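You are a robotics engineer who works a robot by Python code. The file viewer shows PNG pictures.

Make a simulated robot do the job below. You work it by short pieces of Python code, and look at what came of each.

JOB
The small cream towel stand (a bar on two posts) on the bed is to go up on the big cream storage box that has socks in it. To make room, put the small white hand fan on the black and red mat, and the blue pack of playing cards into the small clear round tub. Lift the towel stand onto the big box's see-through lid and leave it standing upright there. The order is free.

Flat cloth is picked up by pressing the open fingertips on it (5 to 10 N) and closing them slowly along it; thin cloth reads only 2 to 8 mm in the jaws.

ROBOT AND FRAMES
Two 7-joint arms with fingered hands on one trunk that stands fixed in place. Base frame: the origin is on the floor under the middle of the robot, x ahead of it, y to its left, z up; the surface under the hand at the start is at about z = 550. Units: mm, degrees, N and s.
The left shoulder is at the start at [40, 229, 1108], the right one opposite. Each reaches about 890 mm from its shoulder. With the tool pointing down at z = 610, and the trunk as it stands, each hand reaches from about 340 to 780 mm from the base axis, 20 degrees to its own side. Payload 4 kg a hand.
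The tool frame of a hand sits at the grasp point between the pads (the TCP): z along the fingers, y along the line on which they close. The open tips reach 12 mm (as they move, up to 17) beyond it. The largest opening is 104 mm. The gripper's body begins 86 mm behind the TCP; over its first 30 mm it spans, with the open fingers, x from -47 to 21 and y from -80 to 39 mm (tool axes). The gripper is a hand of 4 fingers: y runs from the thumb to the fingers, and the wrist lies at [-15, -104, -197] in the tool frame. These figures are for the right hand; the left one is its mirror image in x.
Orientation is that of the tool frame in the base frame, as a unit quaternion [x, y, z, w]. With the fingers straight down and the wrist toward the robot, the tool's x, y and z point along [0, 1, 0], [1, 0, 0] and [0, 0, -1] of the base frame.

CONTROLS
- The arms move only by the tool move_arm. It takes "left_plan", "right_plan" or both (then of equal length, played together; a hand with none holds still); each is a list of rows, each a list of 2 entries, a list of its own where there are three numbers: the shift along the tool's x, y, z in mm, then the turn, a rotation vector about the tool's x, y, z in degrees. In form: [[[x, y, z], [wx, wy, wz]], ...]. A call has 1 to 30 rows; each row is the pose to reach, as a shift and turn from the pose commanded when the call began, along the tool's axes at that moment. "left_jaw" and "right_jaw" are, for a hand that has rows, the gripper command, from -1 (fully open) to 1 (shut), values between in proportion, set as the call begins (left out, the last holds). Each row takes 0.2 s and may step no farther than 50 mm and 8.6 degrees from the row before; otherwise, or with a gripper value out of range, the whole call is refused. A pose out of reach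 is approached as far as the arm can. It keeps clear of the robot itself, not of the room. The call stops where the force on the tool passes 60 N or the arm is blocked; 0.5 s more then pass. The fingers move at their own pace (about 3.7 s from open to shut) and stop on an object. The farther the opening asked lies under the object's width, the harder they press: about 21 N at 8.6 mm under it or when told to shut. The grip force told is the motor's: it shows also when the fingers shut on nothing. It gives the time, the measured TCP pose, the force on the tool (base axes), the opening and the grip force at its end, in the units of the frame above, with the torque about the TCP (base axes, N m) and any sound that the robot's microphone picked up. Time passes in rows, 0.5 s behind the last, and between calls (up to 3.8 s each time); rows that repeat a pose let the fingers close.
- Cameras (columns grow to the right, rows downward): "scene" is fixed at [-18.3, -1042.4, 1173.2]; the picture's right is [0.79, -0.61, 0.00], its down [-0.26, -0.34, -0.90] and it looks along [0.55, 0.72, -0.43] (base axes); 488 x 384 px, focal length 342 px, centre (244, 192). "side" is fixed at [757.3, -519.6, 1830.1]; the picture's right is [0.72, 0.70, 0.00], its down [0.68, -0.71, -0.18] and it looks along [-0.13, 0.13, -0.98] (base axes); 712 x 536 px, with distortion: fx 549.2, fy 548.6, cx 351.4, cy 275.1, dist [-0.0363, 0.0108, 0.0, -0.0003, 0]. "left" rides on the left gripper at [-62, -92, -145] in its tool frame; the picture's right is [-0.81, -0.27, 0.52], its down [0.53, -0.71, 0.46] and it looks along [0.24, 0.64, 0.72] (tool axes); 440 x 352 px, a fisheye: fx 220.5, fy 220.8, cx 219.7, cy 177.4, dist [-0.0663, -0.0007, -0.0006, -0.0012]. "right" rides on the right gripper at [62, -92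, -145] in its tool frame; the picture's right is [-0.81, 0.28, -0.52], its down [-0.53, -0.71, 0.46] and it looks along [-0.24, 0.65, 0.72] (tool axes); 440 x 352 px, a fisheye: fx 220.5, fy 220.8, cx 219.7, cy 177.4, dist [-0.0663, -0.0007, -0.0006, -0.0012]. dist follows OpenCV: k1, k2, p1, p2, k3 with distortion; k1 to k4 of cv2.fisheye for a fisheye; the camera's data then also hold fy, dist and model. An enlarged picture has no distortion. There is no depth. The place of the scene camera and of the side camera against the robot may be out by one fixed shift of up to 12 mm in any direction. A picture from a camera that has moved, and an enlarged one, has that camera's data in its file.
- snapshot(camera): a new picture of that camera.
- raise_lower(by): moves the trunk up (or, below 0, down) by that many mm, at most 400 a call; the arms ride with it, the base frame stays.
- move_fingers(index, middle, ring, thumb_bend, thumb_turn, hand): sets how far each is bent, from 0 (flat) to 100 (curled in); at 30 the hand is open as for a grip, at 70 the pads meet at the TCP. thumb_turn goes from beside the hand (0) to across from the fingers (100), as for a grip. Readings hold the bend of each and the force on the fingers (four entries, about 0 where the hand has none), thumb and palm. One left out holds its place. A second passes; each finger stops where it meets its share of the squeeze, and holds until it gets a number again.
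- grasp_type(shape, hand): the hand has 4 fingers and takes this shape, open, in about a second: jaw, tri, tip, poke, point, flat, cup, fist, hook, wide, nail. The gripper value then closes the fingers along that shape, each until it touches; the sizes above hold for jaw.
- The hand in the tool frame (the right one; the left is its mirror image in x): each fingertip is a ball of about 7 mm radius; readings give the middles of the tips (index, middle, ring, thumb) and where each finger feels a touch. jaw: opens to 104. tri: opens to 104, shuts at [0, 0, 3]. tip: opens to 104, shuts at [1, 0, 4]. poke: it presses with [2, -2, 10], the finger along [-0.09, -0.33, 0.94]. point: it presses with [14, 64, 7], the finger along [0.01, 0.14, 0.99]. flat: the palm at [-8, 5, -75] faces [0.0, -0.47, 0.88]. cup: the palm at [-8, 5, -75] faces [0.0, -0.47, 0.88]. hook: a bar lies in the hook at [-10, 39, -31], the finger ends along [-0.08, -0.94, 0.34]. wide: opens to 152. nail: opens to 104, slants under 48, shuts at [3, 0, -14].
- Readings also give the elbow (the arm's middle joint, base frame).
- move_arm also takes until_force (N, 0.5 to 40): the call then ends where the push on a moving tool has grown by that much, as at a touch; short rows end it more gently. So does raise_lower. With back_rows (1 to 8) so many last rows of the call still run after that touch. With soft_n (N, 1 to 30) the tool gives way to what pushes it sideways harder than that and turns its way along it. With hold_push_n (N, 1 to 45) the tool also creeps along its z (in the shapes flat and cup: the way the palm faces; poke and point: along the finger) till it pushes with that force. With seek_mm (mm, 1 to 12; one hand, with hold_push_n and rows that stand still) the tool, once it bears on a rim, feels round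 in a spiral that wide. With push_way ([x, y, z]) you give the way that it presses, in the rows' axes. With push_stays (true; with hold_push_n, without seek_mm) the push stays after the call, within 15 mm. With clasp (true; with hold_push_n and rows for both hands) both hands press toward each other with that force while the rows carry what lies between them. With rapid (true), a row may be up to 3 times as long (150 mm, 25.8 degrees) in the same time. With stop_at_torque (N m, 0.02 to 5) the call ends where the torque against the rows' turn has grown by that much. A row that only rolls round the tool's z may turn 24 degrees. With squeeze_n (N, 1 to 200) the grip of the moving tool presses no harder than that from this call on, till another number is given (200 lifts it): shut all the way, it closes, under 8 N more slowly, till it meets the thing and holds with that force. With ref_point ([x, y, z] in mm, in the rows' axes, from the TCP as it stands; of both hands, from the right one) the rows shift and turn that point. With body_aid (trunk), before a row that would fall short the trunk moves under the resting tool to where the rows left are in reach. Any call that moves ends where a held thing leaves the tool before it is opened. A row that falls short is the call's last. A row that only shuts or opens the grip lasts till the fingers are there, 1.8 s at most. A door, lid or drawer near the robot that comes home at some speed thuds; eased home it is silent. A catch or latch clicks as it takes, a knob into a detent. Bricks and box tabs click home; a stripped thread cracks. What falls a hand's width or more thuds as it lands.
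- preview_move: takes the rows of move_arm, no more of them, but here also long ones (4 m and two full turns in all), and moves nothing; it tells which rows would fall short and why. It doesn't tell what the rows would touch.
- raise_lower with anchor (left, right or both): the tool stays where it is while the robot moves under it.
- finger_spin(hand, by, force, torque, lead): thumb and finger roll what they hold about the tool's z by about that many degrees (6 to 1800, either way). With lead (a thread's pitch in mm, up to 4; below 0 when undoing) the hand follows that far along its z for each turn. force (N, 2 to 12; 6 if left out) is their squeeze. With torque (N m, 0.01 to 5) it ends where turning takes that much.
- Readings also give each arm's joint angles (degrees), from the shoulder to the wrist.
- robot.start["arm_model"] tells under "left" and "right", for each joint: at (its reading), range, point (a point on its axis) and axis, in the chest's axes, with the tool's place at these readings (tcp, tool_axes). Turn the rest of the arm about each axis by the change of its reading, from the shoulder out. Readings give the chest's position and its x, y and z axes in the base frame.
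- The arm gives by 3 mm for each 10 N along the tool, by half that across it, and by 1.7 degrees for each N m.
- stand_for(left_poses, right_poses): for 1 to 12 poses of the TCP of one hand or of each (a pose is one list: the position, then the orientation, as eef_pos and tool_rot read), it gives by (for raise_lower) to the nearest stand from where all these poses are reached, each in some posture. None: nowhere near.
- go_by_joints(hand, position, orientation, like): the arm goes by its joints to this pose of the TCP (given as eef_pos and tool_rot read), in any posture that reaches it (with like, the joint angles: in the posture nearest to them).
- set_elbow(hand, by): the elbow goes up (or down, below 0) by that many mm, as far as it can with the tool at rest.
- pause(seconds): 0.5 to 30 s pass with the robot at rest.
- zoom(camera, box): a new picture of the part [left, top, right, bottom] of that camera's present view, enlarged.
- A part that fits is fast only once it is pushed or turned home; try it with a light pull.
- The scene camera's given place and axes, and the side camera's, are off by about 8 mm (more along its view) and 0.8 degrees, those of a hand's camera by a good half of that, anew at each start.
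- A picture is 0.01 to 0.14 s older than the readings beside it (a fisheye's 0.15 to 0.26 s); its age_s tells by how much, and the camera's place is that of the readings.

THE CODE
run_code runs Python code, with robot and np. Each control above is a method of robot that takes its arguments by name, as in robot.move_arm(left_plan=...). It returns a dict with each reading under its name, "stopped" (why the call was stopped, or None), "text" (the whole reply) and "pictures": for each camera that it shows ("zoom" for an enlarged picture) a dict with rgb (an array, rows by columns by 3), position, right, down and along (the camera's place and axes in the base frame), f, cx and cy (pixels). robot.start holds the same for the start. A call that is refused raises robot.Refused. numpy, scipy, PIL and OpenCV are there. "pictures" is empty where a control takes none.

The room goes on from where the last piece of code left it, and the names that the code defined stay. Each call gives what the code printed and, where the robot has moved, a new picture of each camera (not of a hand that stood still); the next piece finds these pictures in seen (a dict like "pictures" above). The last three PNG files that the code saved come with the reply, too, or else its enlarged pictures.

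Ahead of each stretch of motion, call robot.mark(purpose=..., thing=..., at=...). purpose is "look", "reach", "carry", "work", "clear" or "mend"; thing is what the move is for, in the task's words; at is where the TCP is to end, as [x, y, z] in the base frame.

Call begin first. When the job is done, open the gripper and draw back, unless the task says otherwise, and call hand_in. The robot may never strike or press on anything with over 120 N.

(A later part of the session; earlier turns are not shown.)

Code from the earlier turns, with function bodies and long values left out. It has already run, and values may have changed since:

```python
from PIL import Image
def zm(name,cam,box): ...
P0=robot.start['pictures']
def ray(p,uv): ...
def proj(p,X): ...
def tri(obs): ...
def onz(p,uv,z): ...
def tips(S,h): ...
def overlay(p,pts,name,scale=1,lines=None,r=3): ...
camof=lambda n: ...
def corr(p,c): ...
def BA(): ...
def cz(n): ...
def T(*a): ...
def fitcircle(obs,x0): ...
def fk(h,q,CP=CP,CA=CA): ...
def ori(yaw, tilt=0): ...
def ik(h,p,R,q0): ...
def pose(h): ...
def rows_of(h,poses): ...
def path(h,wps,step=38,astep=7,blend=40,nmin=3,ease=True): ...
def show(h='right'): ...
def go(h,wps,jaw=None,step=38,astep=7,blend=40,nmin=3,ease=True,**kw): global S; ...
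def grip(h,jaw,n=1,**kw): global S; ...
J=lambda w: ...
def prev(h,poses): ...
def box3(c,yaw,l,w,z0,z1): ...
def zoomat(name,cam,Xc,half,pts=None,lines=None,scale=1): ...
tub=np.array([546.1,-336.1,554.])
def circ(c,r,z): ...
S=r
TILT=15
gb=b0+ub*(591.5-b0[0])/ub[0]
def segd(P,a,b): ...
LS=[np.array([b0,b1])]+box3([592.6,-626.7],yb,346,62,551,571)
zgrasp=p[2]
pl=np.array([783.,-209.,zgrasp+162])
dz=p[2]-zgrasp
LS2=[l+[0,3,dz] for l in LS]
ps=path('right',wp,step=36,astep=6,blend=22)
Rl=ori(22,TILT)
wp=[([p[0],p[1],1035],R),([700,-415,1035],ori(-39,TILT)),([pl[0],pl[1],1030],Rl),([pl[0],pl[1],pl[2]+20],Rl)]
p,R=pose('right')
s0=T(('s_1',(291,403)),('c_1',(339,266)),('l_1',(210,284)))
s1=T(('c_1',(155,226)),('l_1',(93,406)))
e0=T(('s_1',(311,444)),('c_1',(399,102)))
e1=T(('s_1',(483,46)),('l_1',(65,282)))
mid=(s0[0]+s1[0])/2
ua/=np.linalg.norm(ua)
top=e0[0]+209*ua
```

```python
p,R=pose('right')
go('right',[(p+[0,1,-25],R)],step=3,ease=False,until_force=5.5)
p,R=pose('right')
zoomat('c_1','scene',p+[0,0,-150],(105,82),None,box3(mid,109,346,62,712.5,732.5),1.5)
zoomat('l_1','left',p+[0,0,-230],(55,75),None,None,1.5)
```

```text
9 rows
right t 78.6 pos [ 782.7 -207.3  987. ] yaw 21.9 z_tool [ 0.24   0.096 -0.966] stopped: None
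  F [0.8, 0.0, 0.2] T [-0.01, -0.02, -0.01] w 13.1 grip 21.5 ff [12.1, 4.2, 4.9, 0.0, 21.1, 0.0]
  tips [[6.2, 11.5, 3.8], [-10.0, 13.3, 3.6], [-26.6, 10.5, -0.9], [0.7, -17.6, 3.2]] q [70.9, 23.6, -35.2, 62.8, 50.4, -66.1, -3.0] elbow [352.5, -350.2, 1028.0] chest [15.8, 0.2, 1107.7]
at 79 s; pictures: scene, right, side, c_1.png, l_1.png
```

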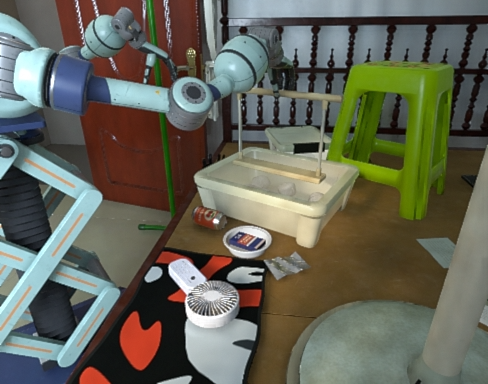

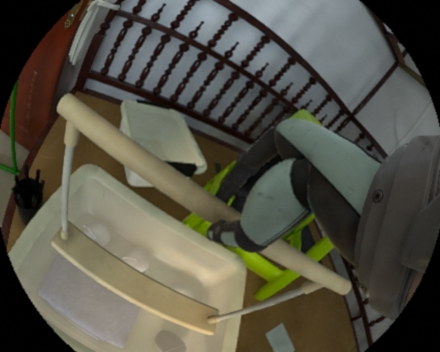

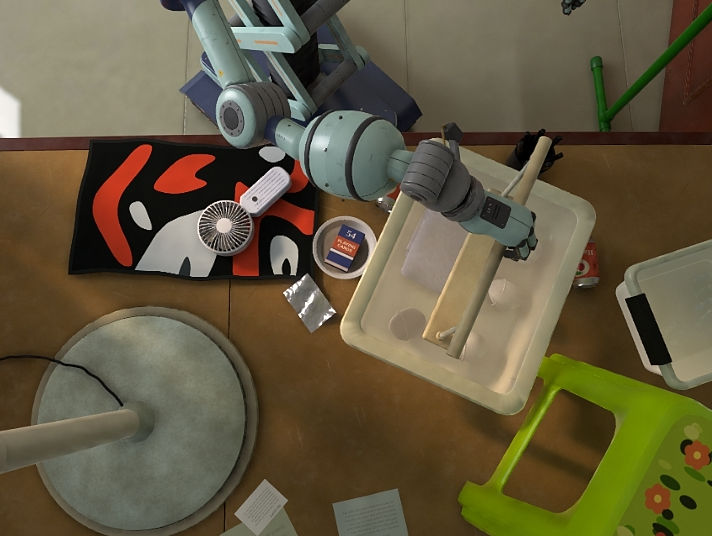

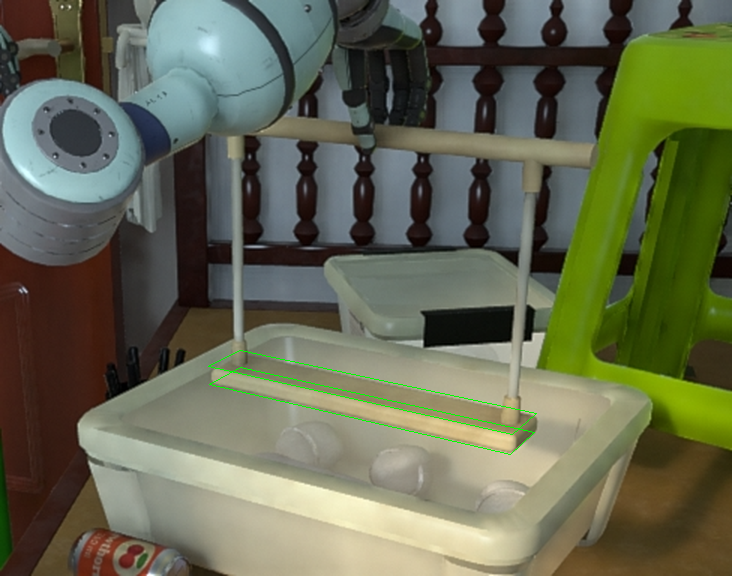

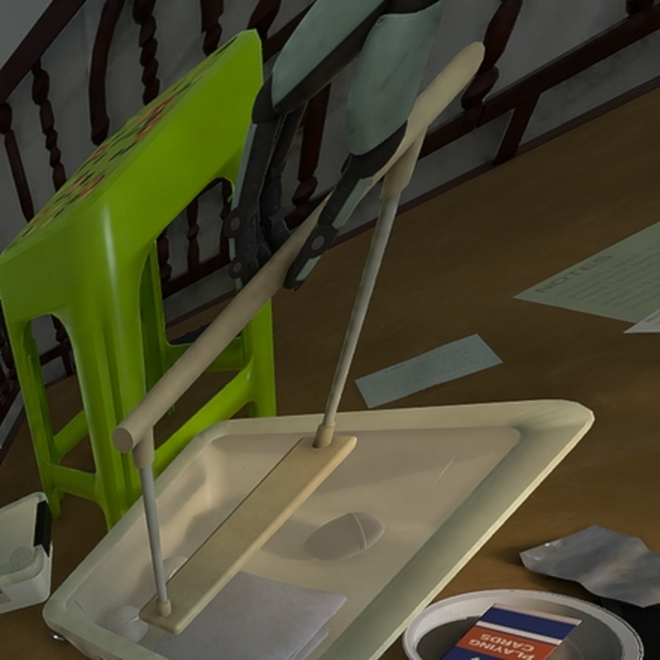

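```python
p,R=pose('right');zt=R.as_matrix()[:,2]
pe=np.array([630.,-290.,1055.])
wp=[(p-68*zt,R),(pe,ori(15,TILT))]
prev('right',path('right',wp,step=35,blend=22))
robot.mark(purpose='clear',thing='small cream towel stand',at=[float(a) for a in pe])
grip('right',J(72),n=1)
if S['right_gripper_width']>50:
    go('right',wp,step=35,blend=22,jaw=-1)
zoomat('c_1','scene',[700,-280,780],(125,98),None,box3(mid,109,346,62,712.5,732.5),1.5)
zoomat('s_1','side',[780,-210,800],(170,150),None,None,1)
zoomat('s_2','side',[420,-390,570],(110,83),None,[circ(tub,74.9,586.5)],1)
```

```text
every row is in reach
right fingertips at the last pose, as now bent (base frame): [[640.0, -281.0, 1053.0], [644.0, -297.0, 1053.0], [647.0, -313.0, 1056.0], [613.0, -293.0, 1046.0]]
right t 80.6 pos [ 782.  -208.1  984.5] yaw 21.9 z_tool [ 0.237  0.096 -0.967] stopped: None
  F [-0.1, 0.4, -0.1] T [-0.02, 0.0, -0.02] w 72.4 grip 0.0 ff [0.0, 0.0, 0.1, 0.0, 0.0, 0.1]
  tips [[7.0, 42.4, 4.5], [-11.5, 44.0, 4.3], [-26.9, 43.5, 1.2], [0.3, -43.7, 2.9]] q [70.7, 23.6, -35.3, 62.7, 50.4, -66.0, -3.0] elbow [354.4, -352.5, 1027.9] chest [15.7, 0.2, 1107.7]
9 rows
right t 83.4 pos [ 631.3 -289.6 1055.3] yaw 15.3 z_tool [ 0.25   0.076 -0.965] stopped: None
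  F [-0.3, -0.3, -1.2] T [-0.01, 0.01, -0.02] w 96.8 grip 0.1 ff [0.0, 0.0, 0.1, 0.0, 0.0, 0.0]
  tips [[5.8, 56.8, 3.0], [-10.7, 58.9, 4.5], [-28.5, 59.9, 1.2], [-0.1, -59.8, 1.4]] q [61.5, 46.2, -26.4, 102.1, 56.4, -83.5, 16.9] elbow [270.6, -470.9, 1013.6] chest [15.1, -0.4, 1106.9]
at 86 s; pictures: scene, right, side, c_1.png, s_1.png, s_2.png
```

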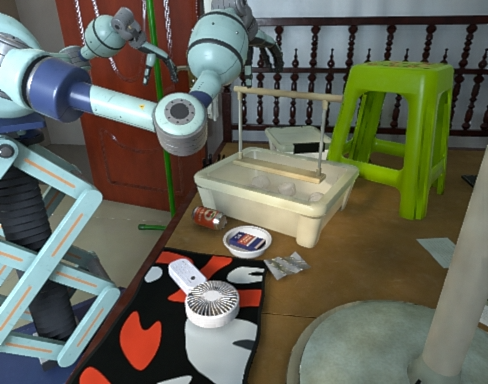

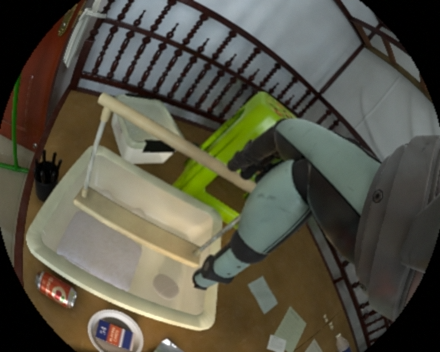

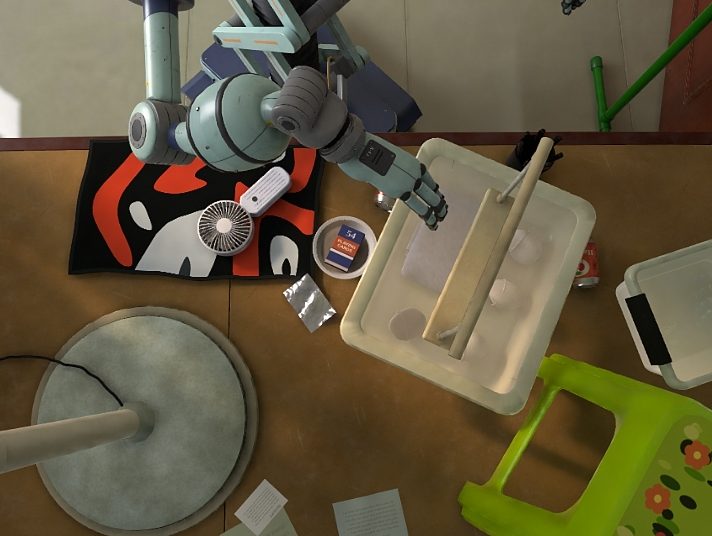

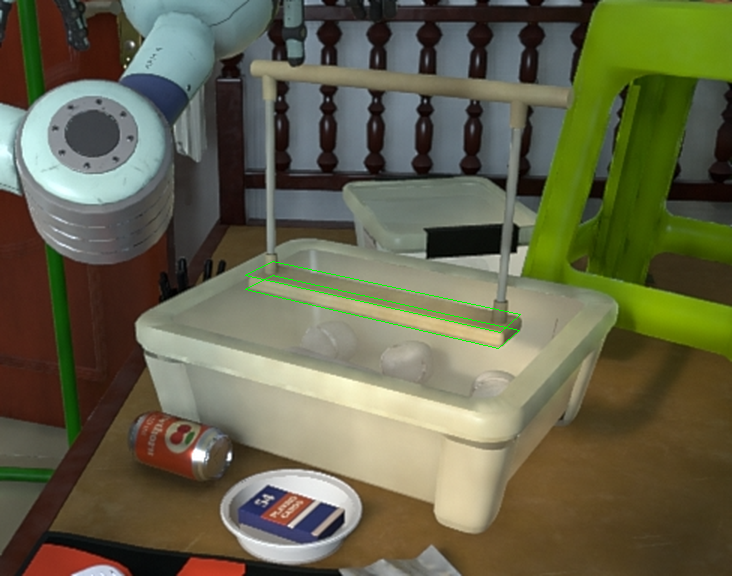

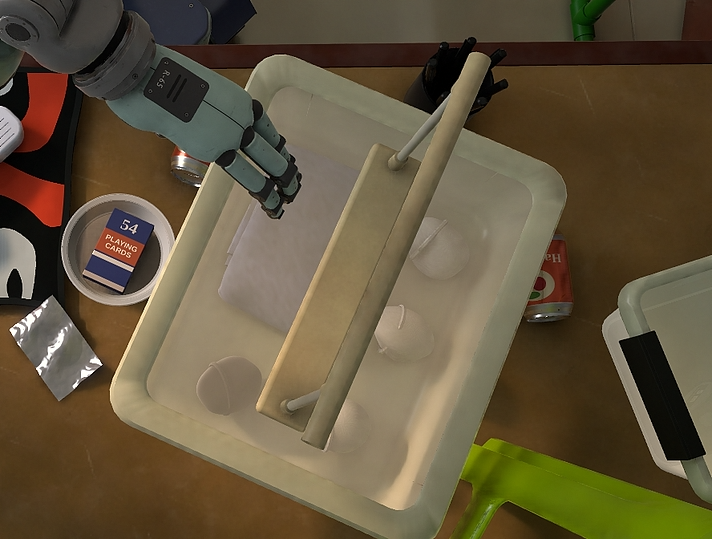

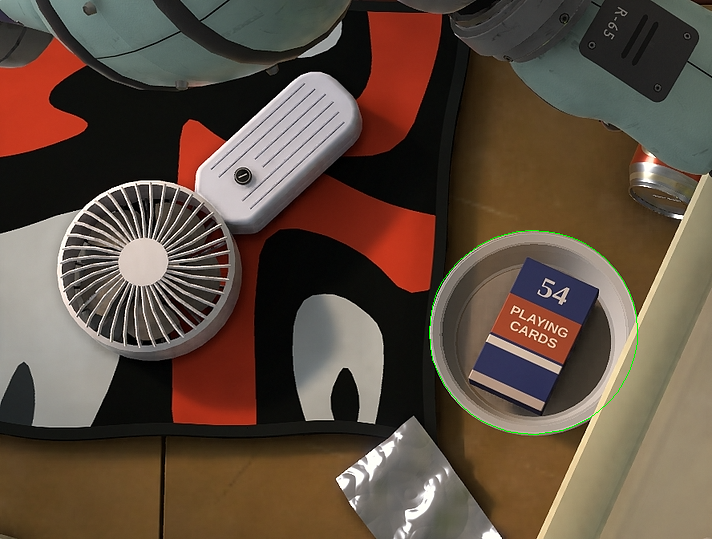

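```python
a=np.asarray(P0['side']['rgb'],float);b=np.asarray(robot.snapshot(camera='side')['pictures']['side']['rgb'],float)
Image.fromarray(np.clip(np.abs(a-b)*3,0,255).astype(np.uint8)).save('diff.png')
zoomat('c_2','scene',[546,-336,570],(38,30),None,None,1)
```

```text
at 89 s; pictures: diff.png, c_2.png
```

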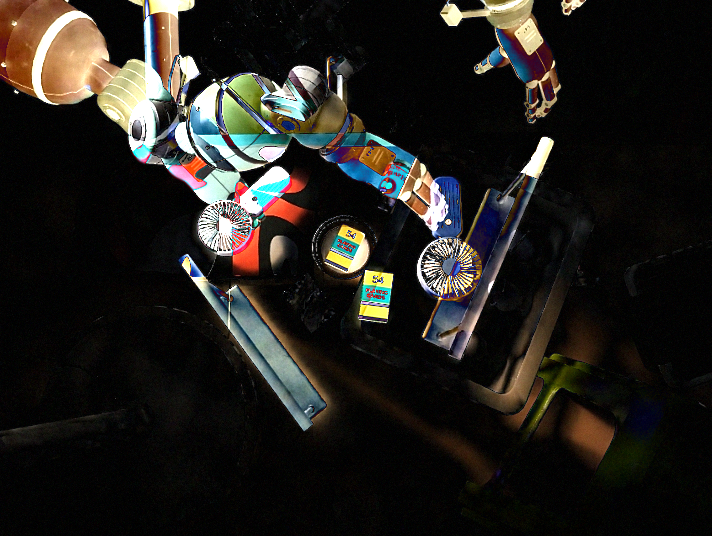

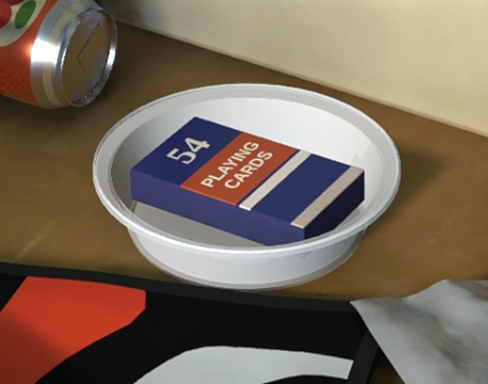

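```python
for n,a,b in [('A',(527,257),(131,168)),('B',(600,290),(195,117)),('C',(545,410),(365,168)),('D',(470,376),(304,229))]:
    x,e=T(('s_2',a),('c_2',b));print(n,x,e,np.hypot(*(x-tub)[:2]).round(1))
```

```text
A [ 503.8 -299.3  582.4] [0.1, 0.1] 56.1
B [ 558.3 -279.5  580.7] [0.3, 0.3] 57.9
C [ 591.9 -371.4  583.8] [0.1, 0.1] 57.8
D [ 536.3 -391.3  583.1] [0.6, 0.6] 56.1
at 89 s; pictures: none, as the robot has not moved
```

Request:
hand_in()

```text
Handed in.
```

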